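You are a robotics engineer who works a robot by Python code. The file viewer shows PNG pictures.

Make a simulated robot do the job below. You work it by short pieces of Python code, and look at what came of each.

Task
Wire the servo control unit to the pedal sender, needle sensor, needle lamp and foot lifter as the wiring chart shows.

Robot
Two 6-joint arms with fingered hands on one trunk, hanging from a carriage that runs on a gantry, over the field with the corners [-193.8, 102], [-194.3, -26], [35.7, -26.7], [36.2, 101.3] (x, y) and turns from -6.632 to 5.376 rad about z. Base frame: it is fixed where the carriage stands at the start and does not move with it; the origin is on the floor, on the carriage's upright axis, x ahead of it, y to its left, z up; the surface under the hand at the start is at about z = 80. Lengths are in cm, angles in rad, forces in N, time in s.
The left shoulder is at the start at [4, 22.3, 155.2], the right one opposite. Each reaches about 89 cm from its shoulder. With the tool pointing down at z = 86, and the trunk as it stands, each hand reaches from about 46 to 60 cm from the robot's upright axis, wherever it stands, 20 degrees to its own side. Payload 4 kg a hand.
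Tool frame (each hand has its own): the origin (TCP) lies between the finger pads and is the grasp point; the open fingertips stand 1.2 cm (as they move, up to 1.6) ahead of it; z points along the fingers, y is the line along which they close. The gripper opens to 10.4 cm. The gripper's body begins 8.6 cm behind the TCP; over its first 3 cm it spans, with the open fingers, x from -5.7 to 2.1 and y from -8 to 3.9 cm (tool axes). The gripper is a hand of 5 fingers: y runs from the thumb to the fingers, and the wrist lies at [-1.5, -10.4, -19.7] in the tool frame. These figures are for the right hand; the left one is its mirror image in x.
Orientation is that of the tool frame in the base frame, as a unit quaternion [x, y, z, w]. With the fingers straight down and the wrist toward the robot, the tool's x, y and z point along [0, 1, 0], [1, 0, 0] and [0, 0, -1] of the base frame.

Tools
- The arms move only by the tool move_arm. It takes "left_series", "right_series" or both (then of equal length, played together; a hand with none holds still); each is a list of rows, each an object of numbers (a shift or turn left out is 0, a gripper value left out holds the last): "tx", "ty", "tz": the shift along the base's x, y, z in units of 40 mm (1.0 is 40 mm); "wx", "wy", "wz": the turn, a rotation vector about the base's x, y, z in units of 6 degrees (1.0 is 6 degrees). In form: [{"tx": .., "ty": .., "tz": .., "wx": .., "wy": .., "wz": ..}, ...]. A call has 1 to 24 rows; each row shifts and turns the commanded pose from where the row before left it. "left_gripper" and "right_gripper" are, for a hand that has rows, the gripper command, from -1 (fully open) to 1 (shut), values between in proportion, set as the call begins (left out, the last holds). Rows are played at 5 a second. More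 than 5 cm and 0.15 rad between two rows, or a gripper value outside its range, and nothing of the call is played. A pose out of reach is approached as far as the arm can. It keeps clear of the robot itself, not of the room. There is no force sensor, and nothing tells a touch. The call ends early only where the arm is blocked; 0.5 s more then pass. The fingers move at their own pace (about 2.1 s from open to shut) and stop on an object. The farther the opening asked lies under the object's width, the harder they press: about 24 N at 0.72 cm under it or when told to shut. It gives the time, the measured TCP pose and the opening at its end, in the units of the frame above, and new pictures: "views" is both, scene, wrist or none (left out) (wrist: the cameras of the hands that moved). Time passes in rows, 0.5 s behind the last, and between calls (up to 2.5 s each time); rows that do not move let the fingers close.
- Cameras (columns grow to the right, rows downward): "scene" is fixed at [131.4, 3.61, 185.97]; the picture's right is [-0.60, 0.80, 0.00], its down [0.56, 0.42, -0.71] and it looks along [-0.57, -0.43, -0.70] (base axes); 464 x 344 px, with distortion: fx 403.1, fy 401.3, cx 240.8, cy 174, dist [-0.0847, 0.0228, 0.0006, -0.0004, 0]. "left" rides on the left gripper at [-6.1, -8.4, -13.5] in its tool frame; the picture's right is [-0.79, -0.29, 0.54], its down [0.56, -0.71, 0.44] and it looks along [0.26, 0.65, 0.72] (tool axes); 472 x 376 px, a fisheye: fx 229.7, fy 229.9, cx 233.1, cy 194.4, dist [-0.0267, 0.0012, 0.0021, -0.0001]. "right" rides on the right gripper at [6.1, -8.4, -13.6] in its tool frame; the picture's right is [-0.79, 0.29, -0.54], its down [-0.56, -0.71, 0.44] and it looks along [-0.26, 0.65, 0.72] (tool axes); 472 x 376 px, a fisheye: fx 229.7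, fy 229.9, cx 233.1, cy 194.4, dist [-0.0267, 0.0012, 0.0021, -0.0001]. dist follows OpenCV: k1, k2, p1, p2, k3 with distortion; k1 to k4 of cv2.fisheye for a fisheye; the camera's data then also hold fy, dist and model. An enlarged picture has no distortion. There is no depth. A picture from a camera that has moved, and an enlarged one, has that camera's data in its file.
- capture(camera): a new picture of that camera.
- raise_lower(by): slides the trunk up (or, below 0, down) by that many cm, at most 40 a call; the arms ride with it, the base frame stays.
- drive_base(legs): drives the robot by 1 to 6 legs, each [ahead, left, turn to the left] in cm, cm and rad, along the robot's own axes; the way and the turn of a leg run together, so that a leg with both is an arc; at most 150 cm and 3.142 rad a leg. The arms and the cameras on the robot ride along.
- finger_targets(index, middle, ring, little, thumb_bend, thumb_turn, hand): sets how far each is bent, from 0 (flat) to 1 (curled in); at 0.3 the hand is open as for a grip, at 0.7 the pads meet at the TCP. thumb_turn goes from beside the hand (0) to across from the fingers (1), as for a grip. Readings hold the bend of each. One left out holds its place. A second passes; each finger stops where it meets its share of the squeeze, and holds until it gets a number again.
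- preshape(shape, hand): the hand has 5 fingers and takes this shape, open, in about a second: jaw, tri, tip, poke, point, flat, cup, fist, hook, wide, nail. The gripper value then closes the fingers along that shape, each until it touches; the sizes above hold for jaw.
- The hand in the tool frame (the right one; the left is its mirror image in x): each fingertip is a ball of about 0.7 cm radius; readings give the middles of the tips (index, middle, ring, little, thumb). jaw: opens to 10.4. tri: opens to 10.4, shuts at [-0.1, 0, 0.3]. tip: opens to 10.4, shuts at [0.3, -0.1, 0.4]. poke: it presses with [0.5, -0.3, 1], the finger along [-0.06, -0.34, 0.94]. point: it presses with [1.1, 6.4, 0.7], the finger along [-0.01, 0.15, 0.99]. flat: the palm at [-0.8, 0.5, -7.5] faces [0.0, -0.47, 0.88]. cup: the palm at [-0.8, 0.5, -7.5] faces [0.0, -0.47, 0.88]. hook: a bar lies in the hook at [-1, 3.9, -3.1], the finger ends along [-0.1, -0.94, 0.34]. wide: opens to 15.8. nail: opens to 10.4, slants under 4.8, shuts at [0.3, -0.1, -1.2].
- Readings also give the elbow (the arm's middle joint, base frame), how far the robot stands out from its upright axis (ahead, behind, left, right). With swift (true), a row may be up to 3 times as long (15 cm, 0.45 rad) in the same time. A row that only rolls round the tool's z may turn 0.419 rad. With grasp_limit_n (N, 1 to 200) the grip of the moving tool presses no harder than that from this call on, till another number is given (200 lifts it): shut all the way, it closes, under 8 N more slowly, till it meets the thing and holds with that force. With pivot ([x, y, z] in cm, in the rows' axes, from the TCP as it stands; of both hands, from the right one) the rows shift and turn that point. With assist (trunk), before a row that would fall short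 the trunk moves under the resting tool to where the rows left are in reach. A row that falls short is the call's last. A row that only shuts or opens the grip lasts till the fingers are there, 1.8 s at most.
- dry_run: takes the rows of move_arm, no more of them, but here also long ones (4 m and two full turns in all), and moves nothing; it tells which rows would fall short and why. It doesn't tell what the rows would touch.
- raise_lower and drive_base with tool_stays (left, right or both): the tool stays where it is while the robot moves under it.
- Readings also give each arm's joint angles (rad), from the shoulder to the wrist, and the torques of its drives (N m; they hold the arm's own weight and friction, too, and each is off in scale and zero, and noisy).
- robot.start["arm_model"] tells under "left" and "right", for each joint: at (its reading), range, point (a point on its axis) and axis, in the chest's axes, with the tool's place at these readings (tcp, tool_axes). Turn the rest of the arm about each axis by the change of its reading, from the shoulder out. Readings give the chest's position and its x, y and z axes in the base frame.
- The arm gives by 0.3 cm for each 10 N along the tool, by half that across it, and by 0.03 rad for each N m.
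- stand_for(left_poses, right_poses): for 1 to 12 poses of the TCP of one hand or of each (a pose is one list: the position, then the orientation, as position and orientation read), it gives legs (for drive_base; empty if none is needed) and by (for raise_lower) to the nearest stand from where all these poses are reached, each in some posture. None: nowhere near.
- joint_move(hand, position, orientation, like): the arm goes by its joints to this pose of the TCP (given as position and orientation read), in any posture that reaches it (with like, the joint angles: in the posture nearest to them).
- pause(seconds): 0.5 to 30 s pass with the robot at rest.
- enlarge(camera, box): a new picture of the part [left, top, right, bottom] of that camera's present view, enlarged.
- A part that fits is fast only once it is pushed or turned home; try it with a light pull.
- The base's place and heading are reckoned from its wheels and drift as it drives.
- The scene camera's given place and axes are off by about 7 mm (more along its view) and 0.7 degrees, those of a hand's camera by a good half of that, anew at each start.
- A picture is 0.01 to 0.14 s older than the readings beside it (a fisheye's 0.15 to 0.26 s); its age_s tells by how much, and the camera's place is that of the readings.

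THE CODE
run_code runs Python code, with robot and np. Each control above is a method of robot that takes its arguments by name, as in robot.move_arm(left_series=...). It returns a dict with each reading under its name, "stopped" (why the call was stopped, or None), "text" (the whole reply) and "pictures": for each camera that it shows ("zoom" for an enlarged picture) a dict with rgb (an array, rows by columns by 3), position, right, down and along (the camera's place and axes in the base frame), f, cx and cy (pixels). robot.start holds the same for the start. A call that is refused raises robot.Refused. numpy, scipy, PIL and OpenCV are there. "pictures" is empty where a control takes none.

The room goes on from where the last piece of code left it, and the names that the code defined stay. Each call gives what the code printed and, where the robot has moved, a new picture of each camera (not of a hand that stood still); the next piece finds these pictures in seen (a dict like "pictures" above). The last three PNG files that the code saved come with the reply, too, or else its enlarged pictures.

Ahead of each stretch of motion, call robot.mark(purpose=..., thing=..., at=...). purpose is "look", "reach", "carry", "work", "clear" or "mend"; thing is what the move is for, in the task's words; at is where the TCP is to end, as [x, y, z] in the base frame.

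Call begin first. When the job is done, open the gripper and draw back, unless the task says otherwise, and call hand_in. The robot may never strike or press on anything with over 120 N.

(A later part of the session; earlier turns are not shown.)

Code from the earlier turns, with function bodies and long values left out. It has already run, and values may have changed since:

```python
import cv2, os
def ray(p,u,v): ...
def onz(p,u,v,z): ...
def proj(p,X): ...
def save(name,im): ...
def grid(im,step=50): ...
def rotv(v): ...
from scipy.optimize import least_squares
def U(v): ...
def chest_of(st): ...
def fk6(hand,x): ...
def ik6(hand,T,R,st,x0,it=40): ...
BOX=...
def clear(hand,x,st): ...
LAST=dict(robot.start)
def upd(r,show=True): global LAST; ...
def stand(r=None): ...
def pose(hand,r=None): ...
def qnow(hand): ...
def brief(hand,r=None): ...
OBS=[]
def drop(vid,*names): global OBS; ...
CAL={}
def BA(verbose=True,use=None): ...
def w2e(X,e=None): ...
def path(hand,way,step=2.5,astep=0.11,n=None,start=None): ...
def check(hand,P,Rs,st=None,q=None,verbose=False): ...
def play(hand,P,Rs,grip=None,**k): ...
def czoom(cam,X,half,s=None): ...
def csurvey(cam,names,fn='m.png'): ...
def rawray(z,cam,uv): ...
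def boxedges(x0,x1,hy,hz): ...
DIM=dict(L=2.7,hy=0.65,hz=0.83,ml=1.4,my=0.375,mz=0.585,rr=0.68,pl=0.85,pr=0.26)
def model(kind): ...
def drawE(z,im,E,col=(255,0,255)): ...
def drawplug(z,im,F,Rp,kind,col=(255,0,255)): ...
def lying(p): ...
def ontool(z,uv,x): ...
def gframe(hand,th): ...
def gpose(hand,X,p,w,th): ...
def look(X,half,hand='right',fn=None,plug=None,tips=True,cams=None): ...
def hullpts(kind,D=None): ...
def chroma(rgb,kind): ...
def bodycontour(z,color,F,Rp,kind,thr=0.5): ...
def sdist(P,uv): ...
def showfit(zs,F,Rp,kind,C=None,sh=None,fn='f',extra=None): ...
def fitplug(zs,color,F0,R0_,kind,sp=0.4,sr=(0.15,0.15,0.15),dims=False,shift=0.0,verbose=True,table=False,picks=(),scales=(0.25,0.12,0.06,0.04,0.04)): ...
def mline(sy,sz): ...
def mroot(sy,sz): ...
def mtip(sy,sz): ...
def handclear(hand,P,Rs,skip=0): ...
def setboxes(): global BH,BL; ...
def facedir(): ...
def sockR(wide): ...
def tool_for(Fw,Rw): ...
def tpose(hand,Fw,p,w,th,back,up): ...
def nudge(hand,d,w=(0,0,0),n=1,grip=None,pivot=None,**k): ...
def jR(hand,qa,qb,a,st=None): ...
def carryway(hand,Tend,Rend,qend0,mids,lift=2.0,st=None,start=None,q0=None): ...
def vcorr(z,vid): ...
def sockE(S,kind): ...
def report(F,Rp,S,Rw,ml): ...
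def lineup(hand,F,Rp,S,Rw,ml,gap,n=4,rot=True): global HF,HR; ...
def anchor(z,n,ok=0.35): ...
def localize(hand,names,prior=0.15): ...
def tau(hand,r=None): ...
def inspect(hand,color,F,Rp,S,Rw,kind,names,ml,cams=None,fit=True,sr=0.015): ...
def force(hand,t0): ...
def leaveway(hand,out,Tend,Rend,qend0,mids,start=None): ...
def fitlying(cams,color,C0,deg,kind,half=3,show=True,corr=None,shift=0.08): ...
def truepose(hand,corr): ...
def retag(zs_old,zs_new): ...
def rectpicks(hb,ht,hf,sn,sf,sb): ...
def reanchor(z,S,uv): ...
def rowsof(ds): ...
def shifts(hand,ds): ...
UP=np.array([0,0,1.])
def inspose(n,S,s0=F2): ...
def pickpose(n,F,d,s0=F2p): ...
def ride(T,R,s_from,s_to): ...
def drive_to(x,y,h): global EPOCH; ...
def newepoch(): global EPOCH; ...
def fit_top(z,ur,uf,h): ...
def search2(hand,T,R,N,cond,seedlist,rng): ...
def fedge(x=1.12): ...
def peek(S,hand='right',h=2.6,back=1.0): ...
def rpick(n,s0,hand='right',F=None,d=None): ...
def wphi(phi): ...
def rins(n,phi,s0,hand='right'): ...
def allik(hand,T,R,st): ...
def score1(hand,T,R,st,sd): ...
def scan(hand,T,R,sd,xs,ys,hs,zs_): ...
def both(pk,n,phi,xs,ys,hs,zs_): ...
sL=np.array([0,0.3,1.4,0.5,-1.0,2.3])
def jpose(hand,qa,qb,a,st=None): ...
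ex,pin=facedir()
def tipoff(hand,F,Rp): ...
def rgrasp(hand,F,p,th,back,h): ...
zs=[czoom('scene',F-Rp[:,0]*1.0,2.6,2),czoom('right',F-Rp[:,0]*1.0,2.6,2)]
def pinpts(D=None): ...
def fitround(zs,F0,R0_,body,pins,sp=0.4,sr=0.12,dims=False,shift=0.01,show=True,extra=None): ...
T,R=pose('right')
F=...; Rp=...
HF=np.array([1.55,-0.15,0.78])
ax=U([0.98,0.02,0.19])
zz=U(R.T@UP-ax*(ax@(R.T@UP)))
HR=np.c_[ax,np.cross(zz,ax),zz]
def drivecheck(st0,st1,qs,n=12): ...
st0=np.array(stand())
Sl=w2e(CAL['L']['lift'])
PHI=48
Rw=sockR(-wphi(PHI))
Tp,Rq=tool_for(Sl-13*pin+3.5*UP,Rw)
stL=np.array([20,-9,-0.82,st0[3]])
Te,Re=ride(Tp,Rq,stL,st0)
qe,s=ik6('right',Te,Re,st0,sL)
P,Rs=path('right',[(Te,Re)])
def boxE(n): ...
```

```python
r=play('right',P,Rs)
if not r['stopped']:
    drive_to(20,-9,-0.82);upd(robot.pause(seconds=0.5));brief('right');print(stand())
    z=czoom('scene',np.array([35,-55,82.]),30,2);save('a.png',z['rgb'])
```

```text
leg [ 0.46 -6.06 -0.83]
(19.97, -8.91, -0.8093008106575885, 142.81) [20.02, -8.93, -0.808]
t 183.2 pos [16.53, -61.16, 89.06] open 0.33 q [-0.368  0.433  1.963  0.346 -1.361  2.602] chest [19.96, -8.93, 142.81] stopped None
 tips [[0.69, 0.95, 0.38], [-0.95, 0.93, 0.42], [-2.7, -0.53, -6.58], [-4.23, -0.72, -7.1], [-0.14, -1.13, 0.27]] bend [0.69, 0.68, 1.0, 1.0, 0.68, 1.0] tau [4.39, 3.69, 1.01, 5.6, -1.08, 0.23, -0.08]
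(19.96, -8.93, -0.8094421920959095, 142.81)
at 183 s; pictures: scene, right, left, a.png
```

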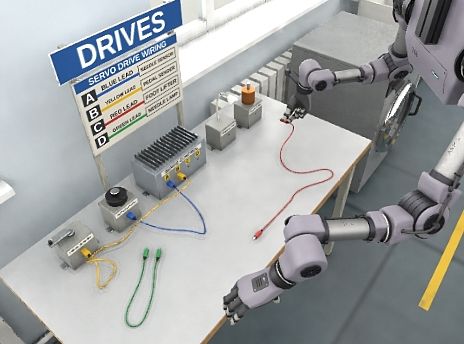

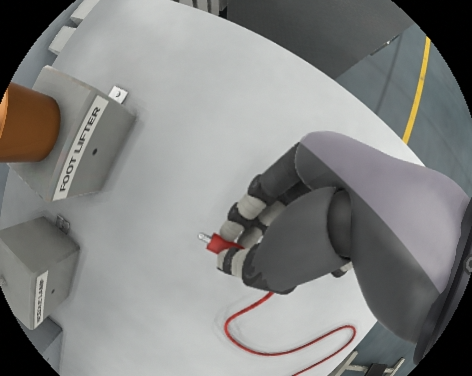

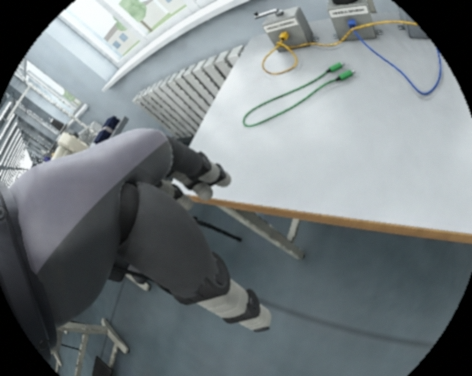

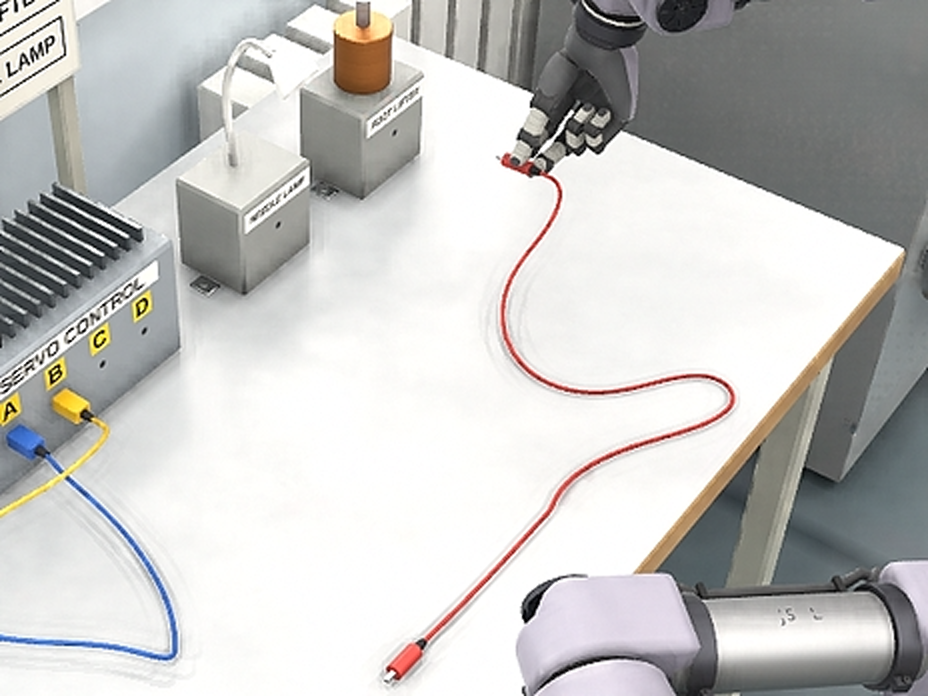

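```python
vid=csurvey('right',['lift','lamp'],'m.png');vl=csurvey('left',['g1','g2'],'m2.png');BA(1);setboxes();ex,pin=facedir();Sl=w2e(CAL['L']['lift']);print(Sl,ex)
T,R=pose('right');F=T+R@HF;Rp=R@HR
zs=[czoom('scene',F-Rp[:,0]*1.0,2.6,2),vcorr(czoom('right',F-Rp[:,0]*1.0,2.6,2),vid)]
showfit(zs[:1],F,Rp,'round')
```

```text
cost 45.6 worst [(3, 'tip4', 0.216), (1, 'tip4', 0.178), (0, 'tip0', 0.147), (0, 'g2', 0.125), (0, 'g1', 0.117), (0, 'tip4', 0.099), (1, 'tip0', 0.093), (4, 'g1', 0.072)]
scene [-0.021 -0.316 -0.597] [-0.05   0.619  0.228] sd [0.316 0.392 0.287] [0.11  0.076 0.181]
right [-0.095  0.801  0.739] [ 0.335  0.083 -0.169] sd [0.049 0.06  0.064] [0.078 0.059 0.121]
left [0.163 0.111 0.076] [ 0.036  0.112 -0.106] sd [0.28  0.3   0.285] [0.282 0.316 0.296]
drift [-0.312 -0.044  0.006] sd [0.306 0.198 0.004]
table 80.14 +- 0.07 socket z 85.43
[ 16.495 -75.64   85.426] [ 1.    -0.008  0.   ]
at 183 s; pictures: m.png, m2.png, f0.png
```

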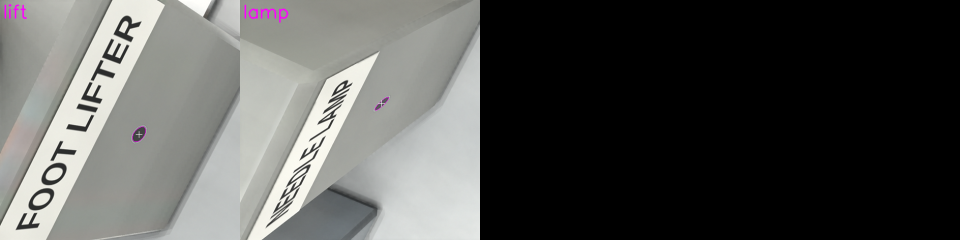

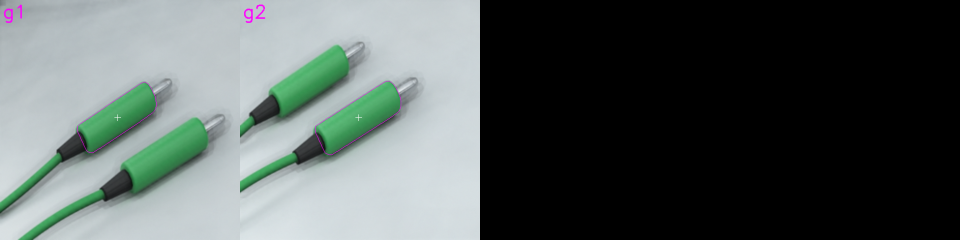

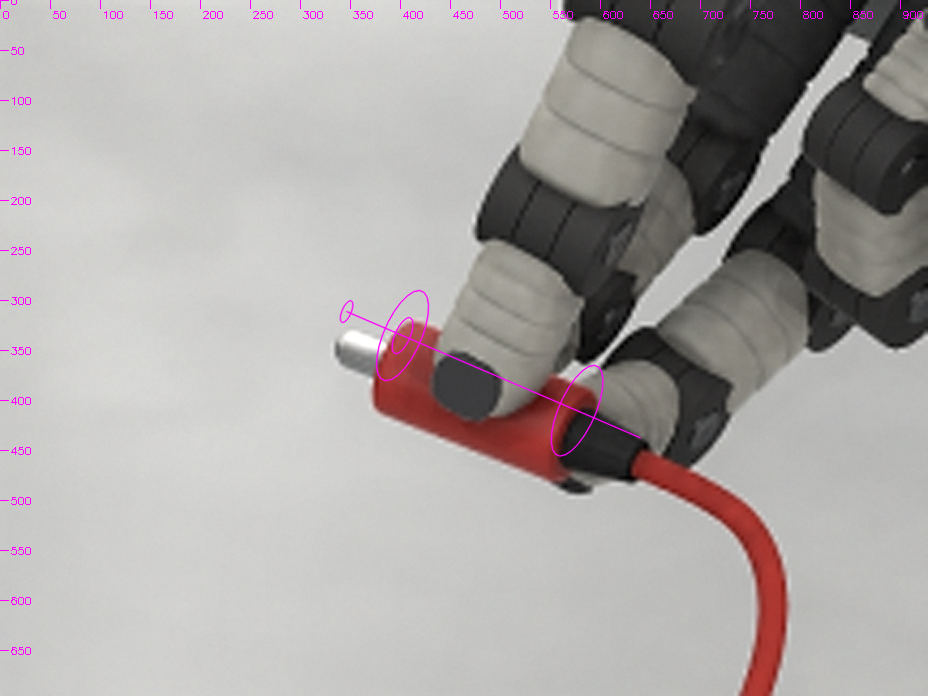

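```python
Rw=sockR(-wphi(PHI));Tp,Rq=tool_for(Sl-3.6*pin+0.5*UP,Rw)
P,Rs=path('right',[(Tp,Rq)],step=2.0);check('right',P,Rs);print(handclear('right',P[-1:],Rs[-1:]))
r=play('right',P,Rs);upd(robot.pause(seconds=0.5));brief('right')
vid=csurvey('right',['lift','lamp'],'m.png');BA(1);setboxes();ex,pin=facedir();Sl=w2e(CAL['L']['lift']);print(Sl,ex)
T,R=pose('right');F=T+R@HF;Rp=R@HR
zs=[czoom('scene',F+0.3*pin,2.6,2),vcorr(czoom('right',F-0.3*pin,2.4,2),vid)]
save('a.png',grid(zs[0]['rgb']));save('b.png',grid(zs[1]['rgb']))
```

```text
rows 6 margin 0.40 sv 8.2 clear 7.2 coil max dq 0.07 end q [-0.134  0.498  1.611  0.47  -1.263  2.476]
[(3.5, 'coil', 11)]
t 185.3 pos [16.15, -70.18, 86.24] open 0.33 q [-0.138  0.496  1.621  0.464 -1.269  2.48 ] chest [19.96, -8.92, 142.81] stopped None
 tips [[0.59, 0.8, 0.39], [-0.95, 0.93, 0.42], [-2.7, -0.53, -6.58], [-4.23, -0.72, -7.1], [-0.14, -1.13, 0.27]] bend [0.69, 0.68, 1.0, 1.0, 0.68, 1.0] tau [7.86, 5.49, 0.89, 5.29, -1.09, 0.26, -0.09]
cost 104.8 worst [(3, 'tip4', 0.232), (1, 'tip4', 0.172), (0, 'tip0', 0.129), (0, 'g2', 0.127), (0, 'tip4', 0.122), (0, 'g1', 0.119), (1, 'tip0', 0.096), (0, 'tip0', 0.079)]
scene [-0.027 -0.246 -0.706] [-0.095  0.635  0.255] sd [0.315 0.391 0.287] [0.111 0.076 0.181]
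right [-0.104  0.795  0.798] [ 0.225  0.083 -0.208] sd [0.049 0.06  0.064] [0.078 0.059 0.12 ]
left [0.073 0.06  0.064] [ 0.054  0.065 -0.046] sd [0.275 0.297 0.284] [0.281 0.313 0.293]
drift [-0.141  0.032  0.006] sd [0.294 0.198 0.004]
table 80.13 +- 0.07 socket z 85.44
[ 16.339 -75.768  85.426] [ 1.    -0.007  0.   ]
at 185 s; pictures: scene, right, m.png, a.png, b.png
```

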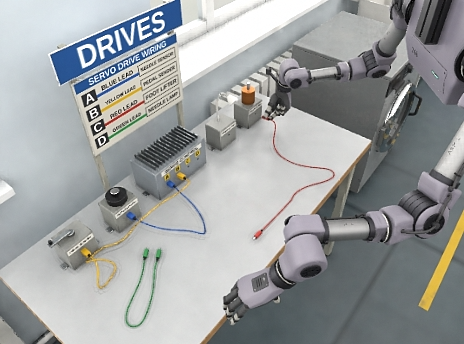

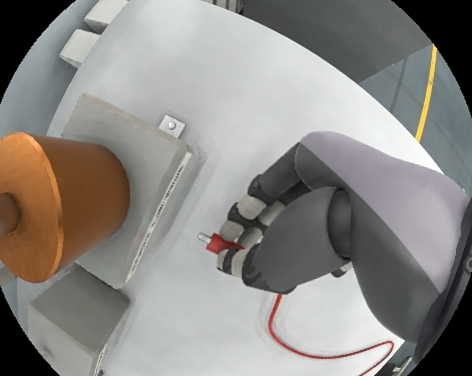

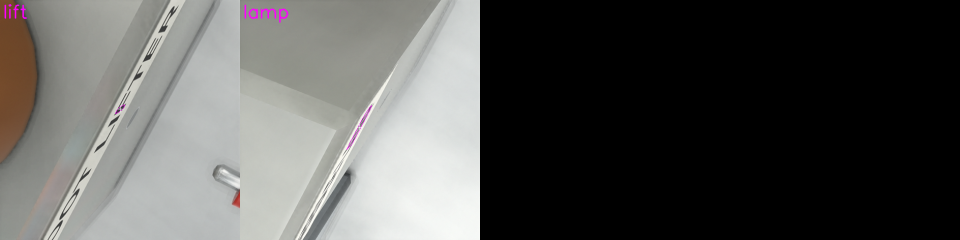

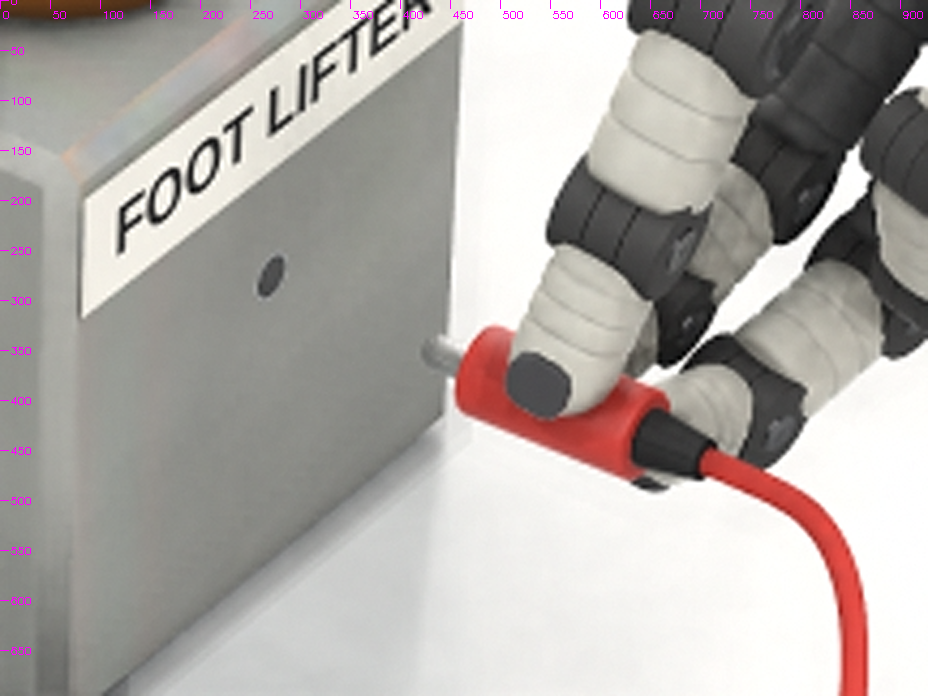

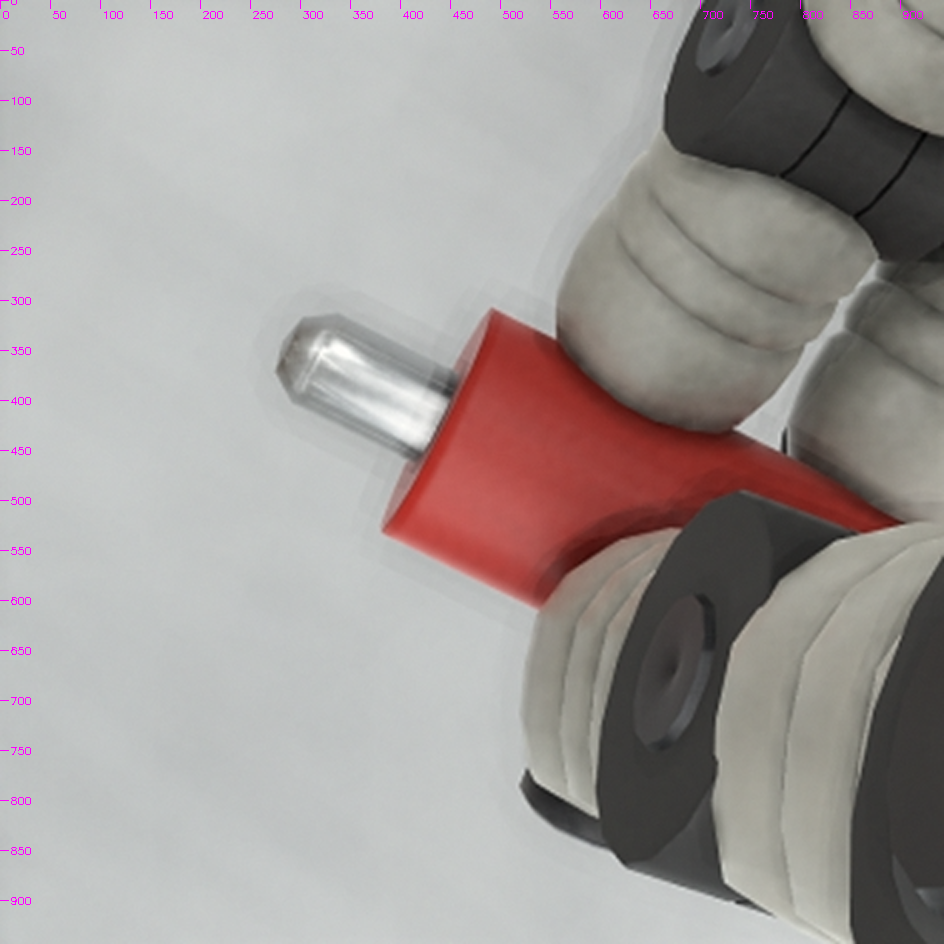

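```python
drop(vid,'lift','lamp');BA(0);setboxes();ex,pin=facedir();Sl=w2e(CAL['L']['lift']);print(Sl,ex)
zp=czoom('right',Sl,2.2,2);im=zp['rgb'].copy();drawE(zp,im,sockE(Sl,'round'),(0,255,0));save('a.png',grid(im))
```

```text
[ 16.495 -75.64   85.426] [ 1.    -0.008  0.   ]
at 185 s; pictures: a.png
```

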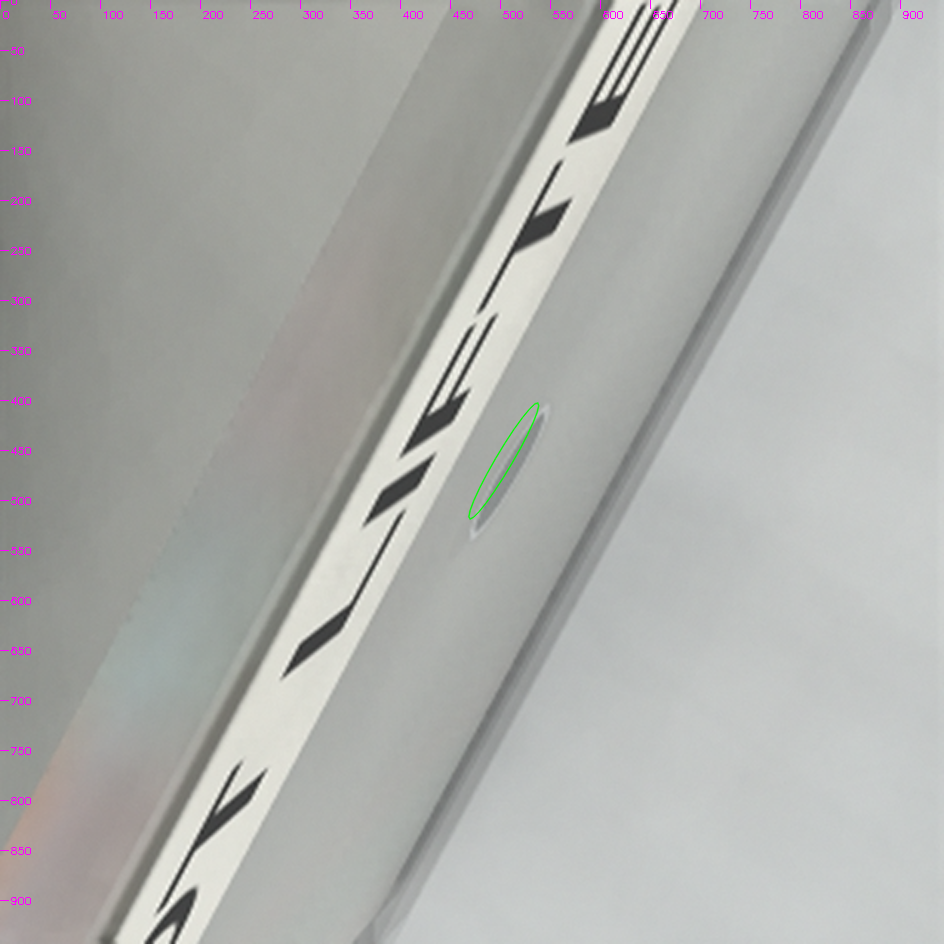

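```python
o,d=rawray(zp,'right',(509,472));OBS.append(dict(v=vid,n='lift',o=o,d=d));BA(1);setboxes();ex,pin=facedir();Sl=w2e(CAL['L']['lift']);print(Sl,ex)
zs=[czoom('scene',F+0.3*pin,2.6,2),vcorr(czoom('right',F-0.3*pin,2.4,2),vid)]
save('a.png',grid(zs[0]['rgb']));save('b.png',grid(zs[1]['rgb']));print(proj(zs[0],Sl))
```

```text
cost 45.8 worst [(3, 'tip4', 0.217), (1, 'tip4', 0.174), (0, 'tip0', 0.146), (0, 'g2', 0.125), (0, 'g1', 0.117), (0, 'tip4', 0.101), (1, 'tip0', 0.093), (4, 'g1', 0.072)]
scene [-0.044 -0.326 -0.623] [-0.05   0.619  0.229] sd [0.314 0.391 0.285] [0.11  0.076 0.181]
right [-0.096  0.806  0.744] [ 0.336  0.082 -0.172] sd [0.049 0.06  0.064] [0.078 0.059 0.119]
left [0.166 0.107 0.082] [ 0.04   0.115 -0.107] sd [0.279 0.3   0.285] [0.282 0.316 0.295]
drift [-0.32  -0.062  0.006] sd [0.306 0.196 0.004]
table 80.14 +- 0.07 socket z 85.43
[ 16.514 -75.609  85.43 ] [ 1.    -0.008  0.   ]
[[268.957 303.892]]
at 185 s; pictures: a.png, b.png
```

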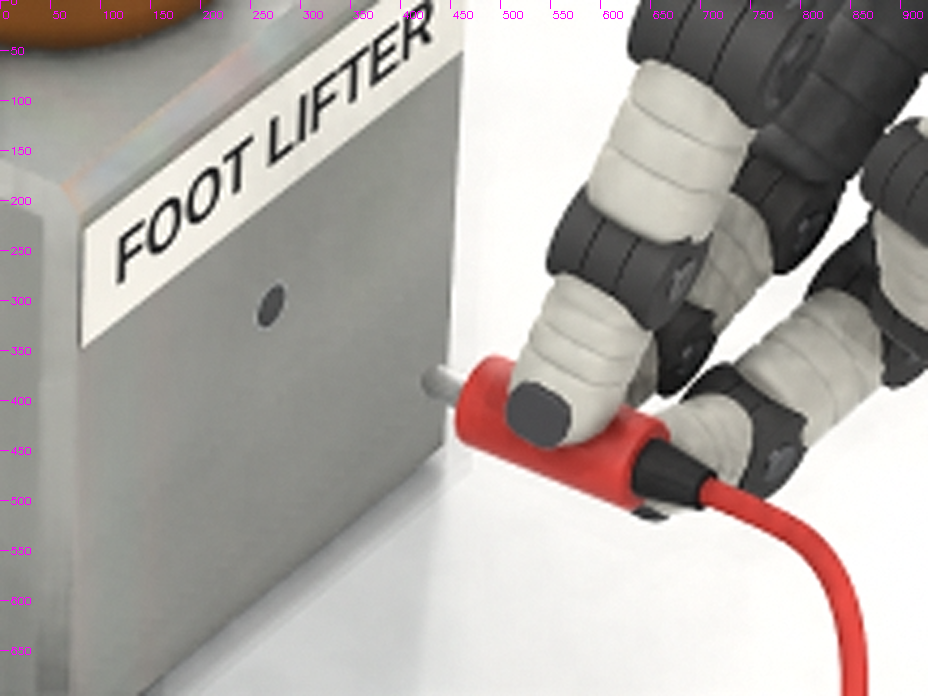

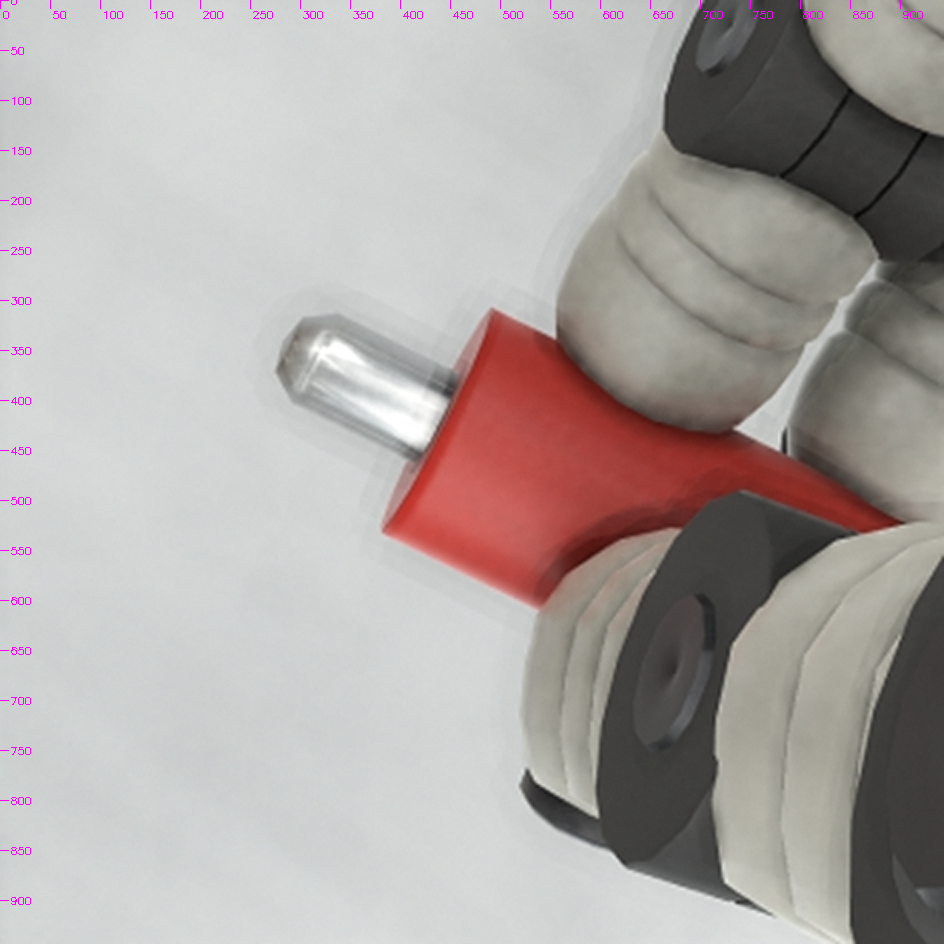

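```python
from scipy.ndimage import map_coordinates
def snap(z,color,pts,F,Rp,reach=10):
    """move each pick along the outline's normal to the colour edge"""
    v=chroma(cv2.GaussianBlur(z['rgb'],(0,0),1.0),color).astype(float);uv=proj(z,hullpts('round')@Rp.T+F);out=[]
    gx=cv2.Sobel(cv2.GaussianBlur(v,(0,0),3),cv2.CV_64F,1,0);gy=cv2.Sobel(cv2.GaussianBlur(v,(0,0),3),cv2.CV_64F,0,1)
    for p in pts:
        p=np.array(p,float);x,y=int(p[0]),int(p[1]);g=np.array([gx[y-3:y+4,x-3:x+4].mean(),gy[y-3:y+4,x-3:x+4].mean()]);g=g/np.linalg.norm(g)
        t=np.linspace(-reach,reach,81);s=map_coordinates(v,[p[1]+t*g[1],p[0]+t*g[0]],order=1);m=(s[:6].mean()+s[-6:].mean())/2
        i=np.where((s[:-1]<m)&(s[1:]>=m))[0]
        if len(i):i=i[np.abs(t[i]).argmin()];out.append(p+g*(t[i]+(m-s[i])/(s[i+1]-s[i])*(t[1]-t[0])))
    return out
zs[0]=reanchor(zs[0],Sl,(271,306))
b0=[(457,410),(458,432),(462,390),(476,366),(495,356),(512,358),(480,447),(520,464),(560,481),(600,498),(622,505),(628,405),(650,414),(667,430)]
b1=[(510,316),(545,334),(750,437),(800,462),(850,490),(890,515),(400,538),(450,562),(500,587),(530,603)]
F,Rp=fitround(zs,F,Rp,[snap(zs[0],'red',b0,F,Rp),snap(zs[1],'red',b1,F,Rp)+[(492,308),(382,530),(466,348),(395,488)]],[[(421,380),(440,364),(458,369),(432,398),(452,405)],[(335,314),(400,345),(455,372),(288,400),(350,432),(405,458),(277,369),(300,320)]],shift=0.01,dims=True,extra=sockE(Sl,'round'))
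def rrep(F,Rp,S):
    B=np.c_[ex,pin,UP];print('tip-socket (ex,in,up)',((F+Rp[:,0]*DIM['pl']-S)@B).round(2),'axis deg (ex,up)',np.degrees(np.arcsin((Rp[:,0]@B)[[0,2]])).round(1))
rrep(F,Rp,Sl);T,R=pose('right');print('in hand',R.T@(F-T),R.T@Rp[:,0])
```

```text
F [ 16.717 -71.85   85.612] axis [ 0.019 -1.    -0.021] sd [0.01 0.01 0.02] [0.3 0.3] res [ 0  0  0  0  0  0  0  0  0  0  0  0 -1 -1  0  0  0  0 -1  1  1  1  2  1 -2  1  1  0  1  2  1 -2 -1  0  0  0  2  0  0 -1  0] (np.float64(0.919), np.float64(0.266))
tip-socket (ex,in,up) [ 0.2  -2.86  0.16] axis deg (ex,up) [ 1.5 -1.2]
in hand [1.471 0.064 1.157] [0.974 0.016 0.224]
at 185 s; pictures: f0.png, f1.png
```

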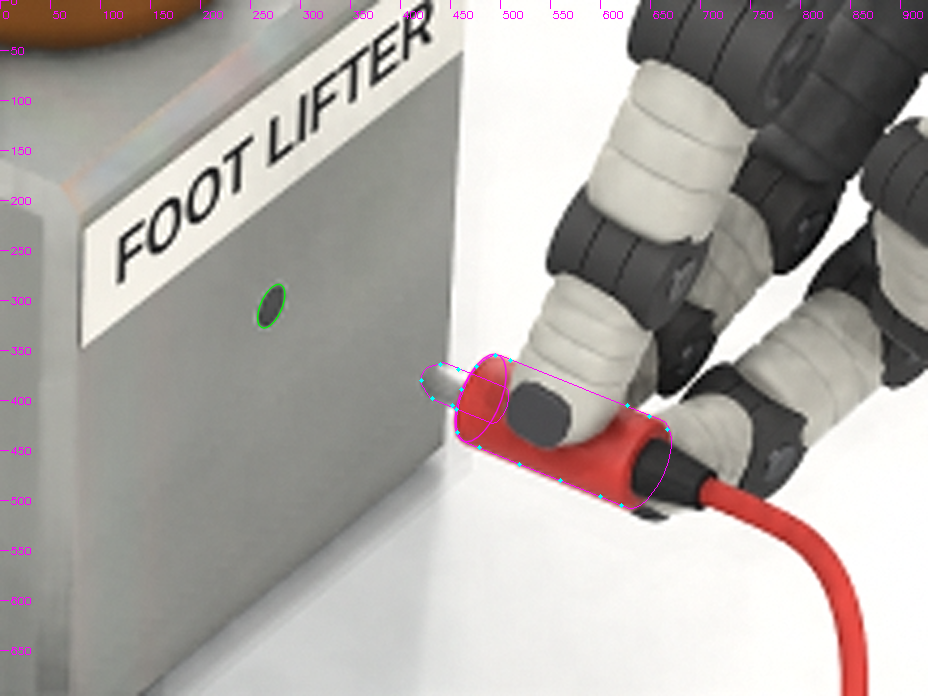

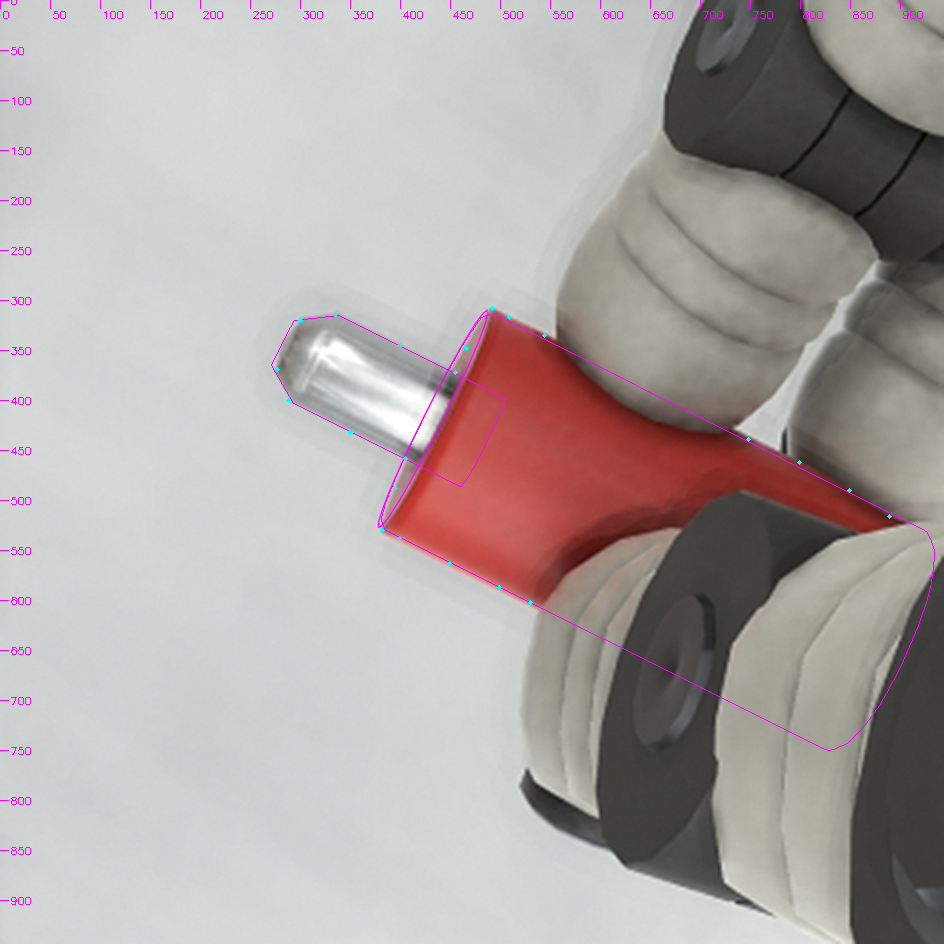

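```python
DIM.update(pl=0.92,pr=0.265)
cur=robot.capture(camera='right')['pictures']['right']
za=vcorr(czoom('right',Sl+np.array([-5.6,-3,-5.2]),2.0,2),vid);save('a.png',grid(za['rgb']))
zb=vcorr(czoom('right',Sl+np.array([4.0,-0.5,4.0]),1.6,2),vid);save('b.png',grid(zb['rgb']))
```

```text
at 185 s; pictures: a.png, b.png
```

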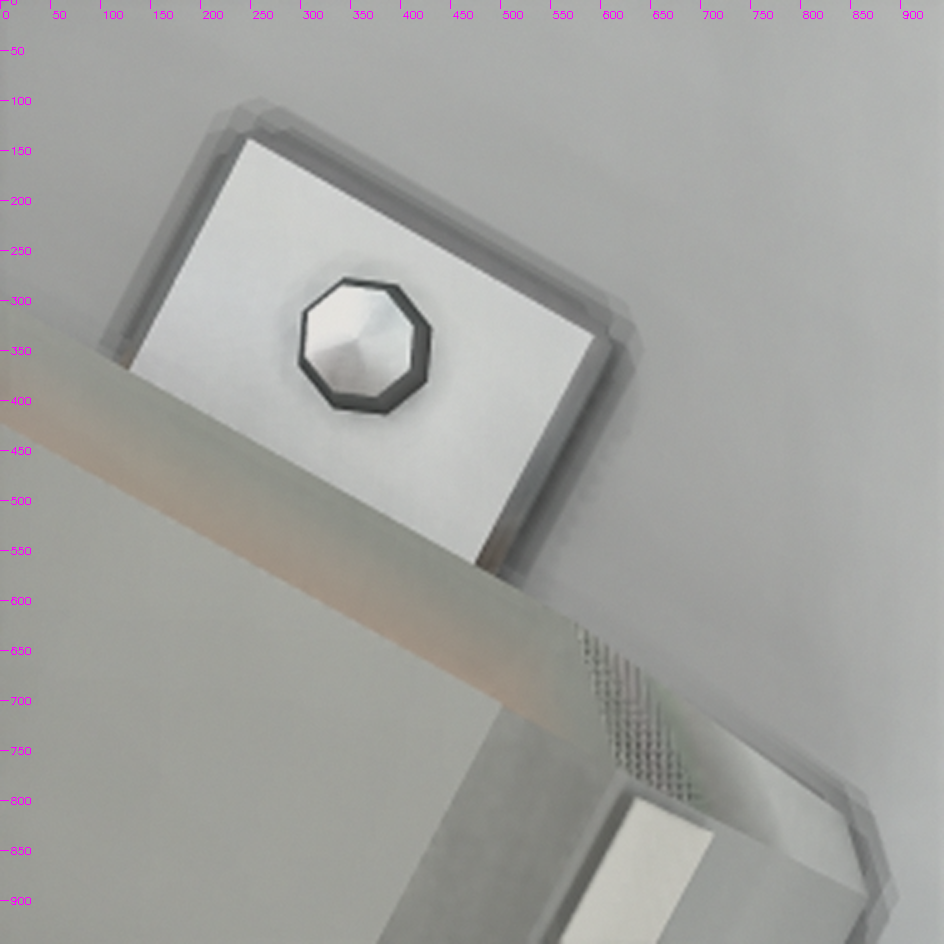

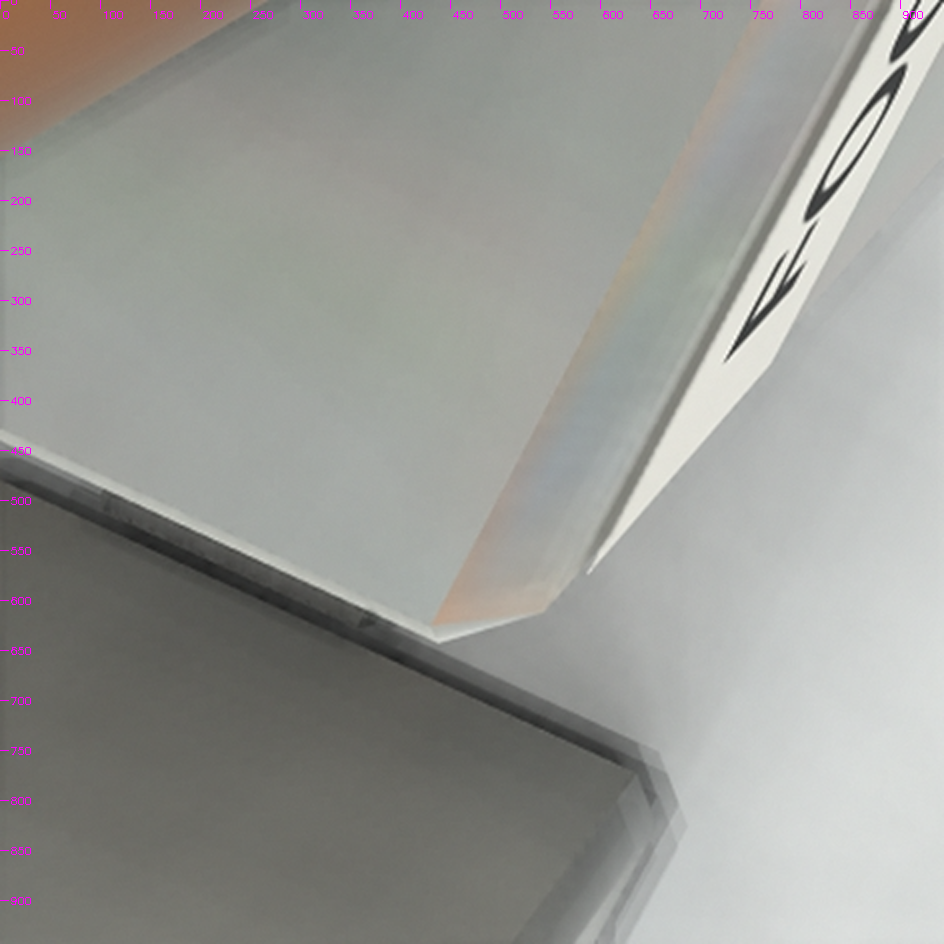

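```python
MK=[onz(za,502,705,89.9),onz(zb,432,625,89.9),onz(za,593,336,80.35)];print(MK)
def rline(hand,F,Rp,S,gap,n=4):
    w=np.cross(Rp[:,0],pin);return lineup(hand,F,Rp,S,rotv(w)@Rp,DIM['pl'],gap,n=n)
F,Rp=rline('right',F,Rp,Sl,0.35);upd(robot.pause(seconds=0.5));brief('right')
T,R=pose('right');F=T+R@HF;Rp=R@HR;rrep(F,Rp,Sl)
zs=[czoom('scene',F+0.3*pin,2.6,2),czoom('right',F+0.3*pin,2.4,2)]
save('a.png',grid(zs[0]['rgb']));save('b.png',grid(zs[1]['rgb']))
zm=[czoom('right',m,0.8) for m in MK];ims=[]
for z,m in zip(zm,MK):
    im=z['rgb'].copy();u=proj(z,m)[0];print(u);cv2.drawMarker(im,(int(u[0]),int(u[1])),(255,0,0),0,10,1);ims.append(grid(im))
save('c.png',np.hstack(ims))
```

```text
[array([ 11.863, -75.965,  89.9  ]), array([ 21.179, -76.001,  89.9  ]), array([  9.826, -78.48 ,  80.35 ])]
t 187.0 pos [15.98, -72.66, 86.06] open 0.35 q [-0.082  0.503  1.539  0.468 -1.236  2.468] chest [19.96, -8.93, 142.81] stopped None
 tips [[0.59, 0.8, 0.39], [-0.97, 0.89, 0.26], [-2.7, -0.53, -6.58], [-4.23, -0.72, -7.1], [-0.14, -1.13, 0.27]] bend [0.7, 0.69, 1.0, 1.0, 0.68, 1.0] tau [8.47, 5.53, 0.87, 5.36, -1.08, 0.28, -0.08]
tip-socket (ex,in,up) [-0.02 -0.33  0.03] axis deg (ex,up) [-0.  -0.2]
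[237.628 237.4  ]
[247.261 230.02 ]
[236.847 236.553]
at 187 s; pictures: scene, right, a.png, b.png, c.png
```

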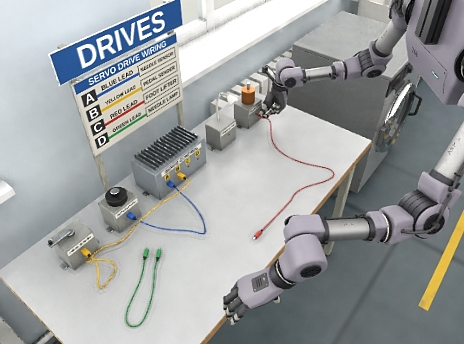

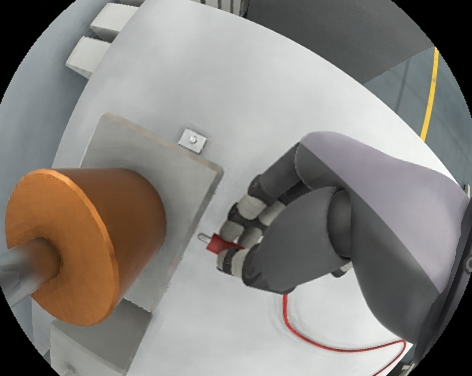

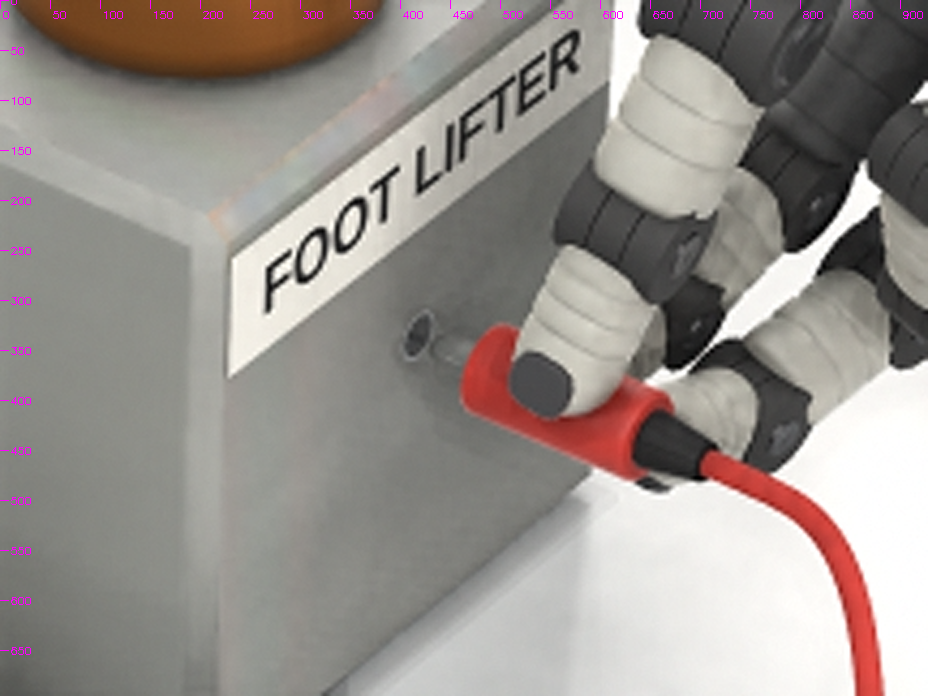

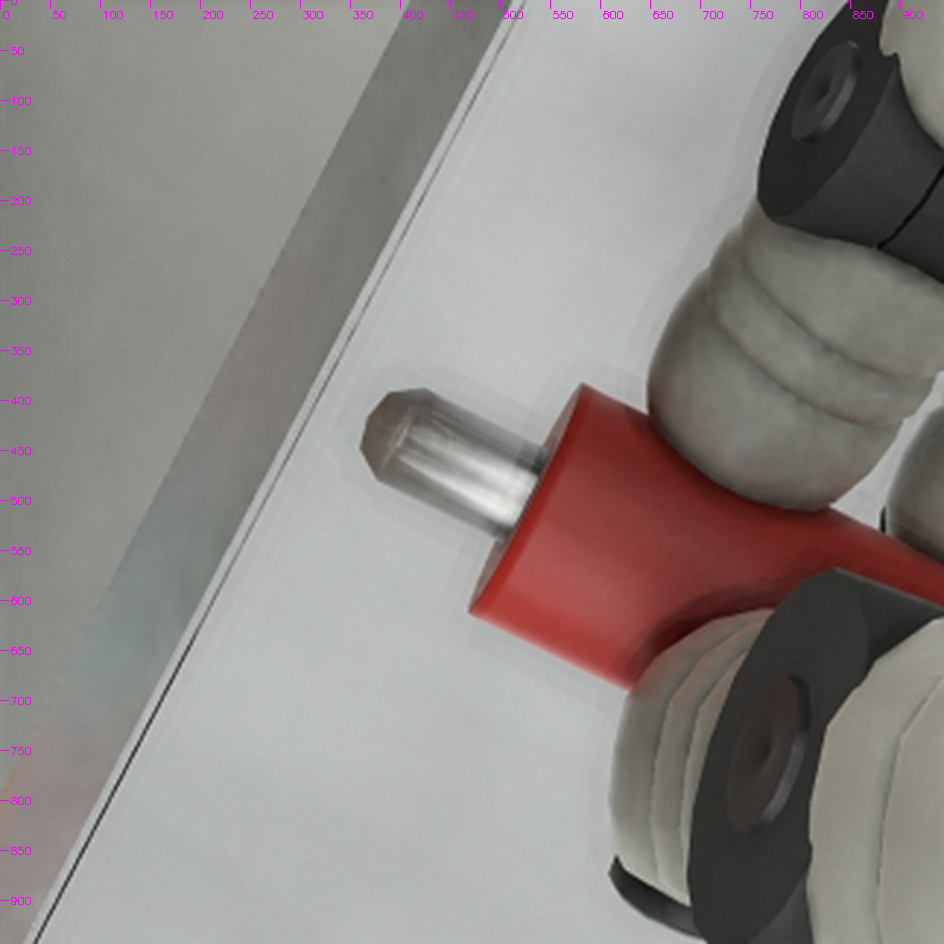

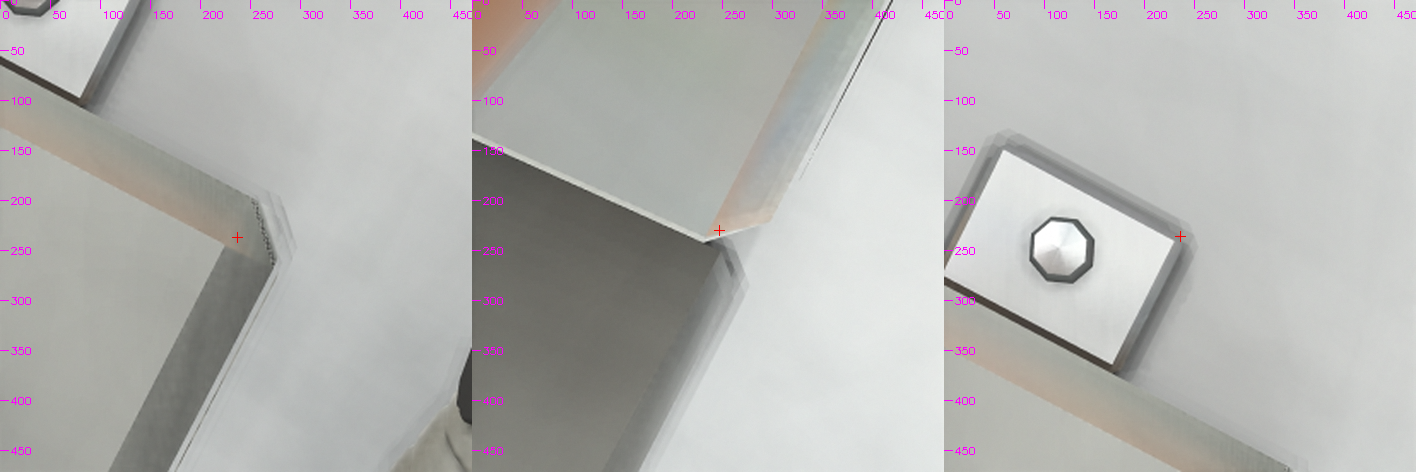

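```python
def markcorr(hand,zm,MK,uvs,prior=0.15):
    obs=[(X,*ray(z,*uv)) for z,X,uv in zip(zm,MK,uvs)];T=pose(hand)[0]
    def res(x):
        Rm=rotv(x[3:]);o=[]
        for X,oo,dd in obs:
            oo=T+Rm@(oo-T)+x[:3];dd=Rm@dd;o.append(((X-oo)-dd*((X-oo)@dd))/0.02)
        return np.concatenate(o+[x[:3]/prior,x[3:]/0.003])
    r=least_squares(res,np.zeros(6),x_scale=[.1,.1,.1,.003,.003,.003]);x=r.x;print('marks',x[:3].round(2),np.degrees(x[3:]).round(2),(np.linalg.norm(r.fun[:3*len(obs)].reshape(-1,3),axis=1)*0.02).round(3))
    def corr(z):
        Rm=rotv(x[3:]);q=dict(z);q['position']=T+Rm@(z['position']-T)+x[:3]
        for k in('right','down','along'):q[k]=Rm@z[k]
        return q
    return corr
corr=markcorr('right',zm,MK,[(227,241),(235,234),(230,240)])
zz_=[reanchor(zs[0],Sl,(419,335.5)),corr(zs[1])]
b0=[(462,380),(463,402),(467,360),(481,336),(500,325),(515,328),(485,417),(525,434),(565,451),(605,468),(625,476),(632,378),(655,386),(671,402)]
b1=[(600,392),(635,410),(845,517),(890,540),(930,560),(490,620),(540,644),(590,670),(620,685)]
F,Rp=fitround(zz_,F,Rp,[snap(zs[0],'red',b0,F,Rp),snap(zs[1],'red',b1,F,Rp)+[(583,383),(469,610),(556,424),(483,568)]],[[],[(426,388),(490,418),(545,446),(376,478),(440,510),(495,537),(361,445),(388,394)]],shift=0.01,sr=0.02,extra=sockE(Sl,'round'))
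rrep(F,Rp,Sl)
```

```text
marks [-0.06  0.06 -0.  ] [0.   0.06 0.02] [0.006 0.004 0.005]
F [ 16.601 -74.363  85.47 ] axis [-0.001 -1.    -0.017] sd [0.01 0.01 0.02] [0.4 0.3] res [ 0  0  0  0  0  0  0  0  0  0  0  1 -1  0  0  1  0  1  1  1  1  1  1  2  2 -2 -1  1  1  1  1  0  0 -1  0] 
tip-socket (ex,in,up) [ 0.08 -0.33  0.02] axis deg (ex,up) [ 0.4 -1. ]
at 187 s; pictures: f0.png, f1.png
```

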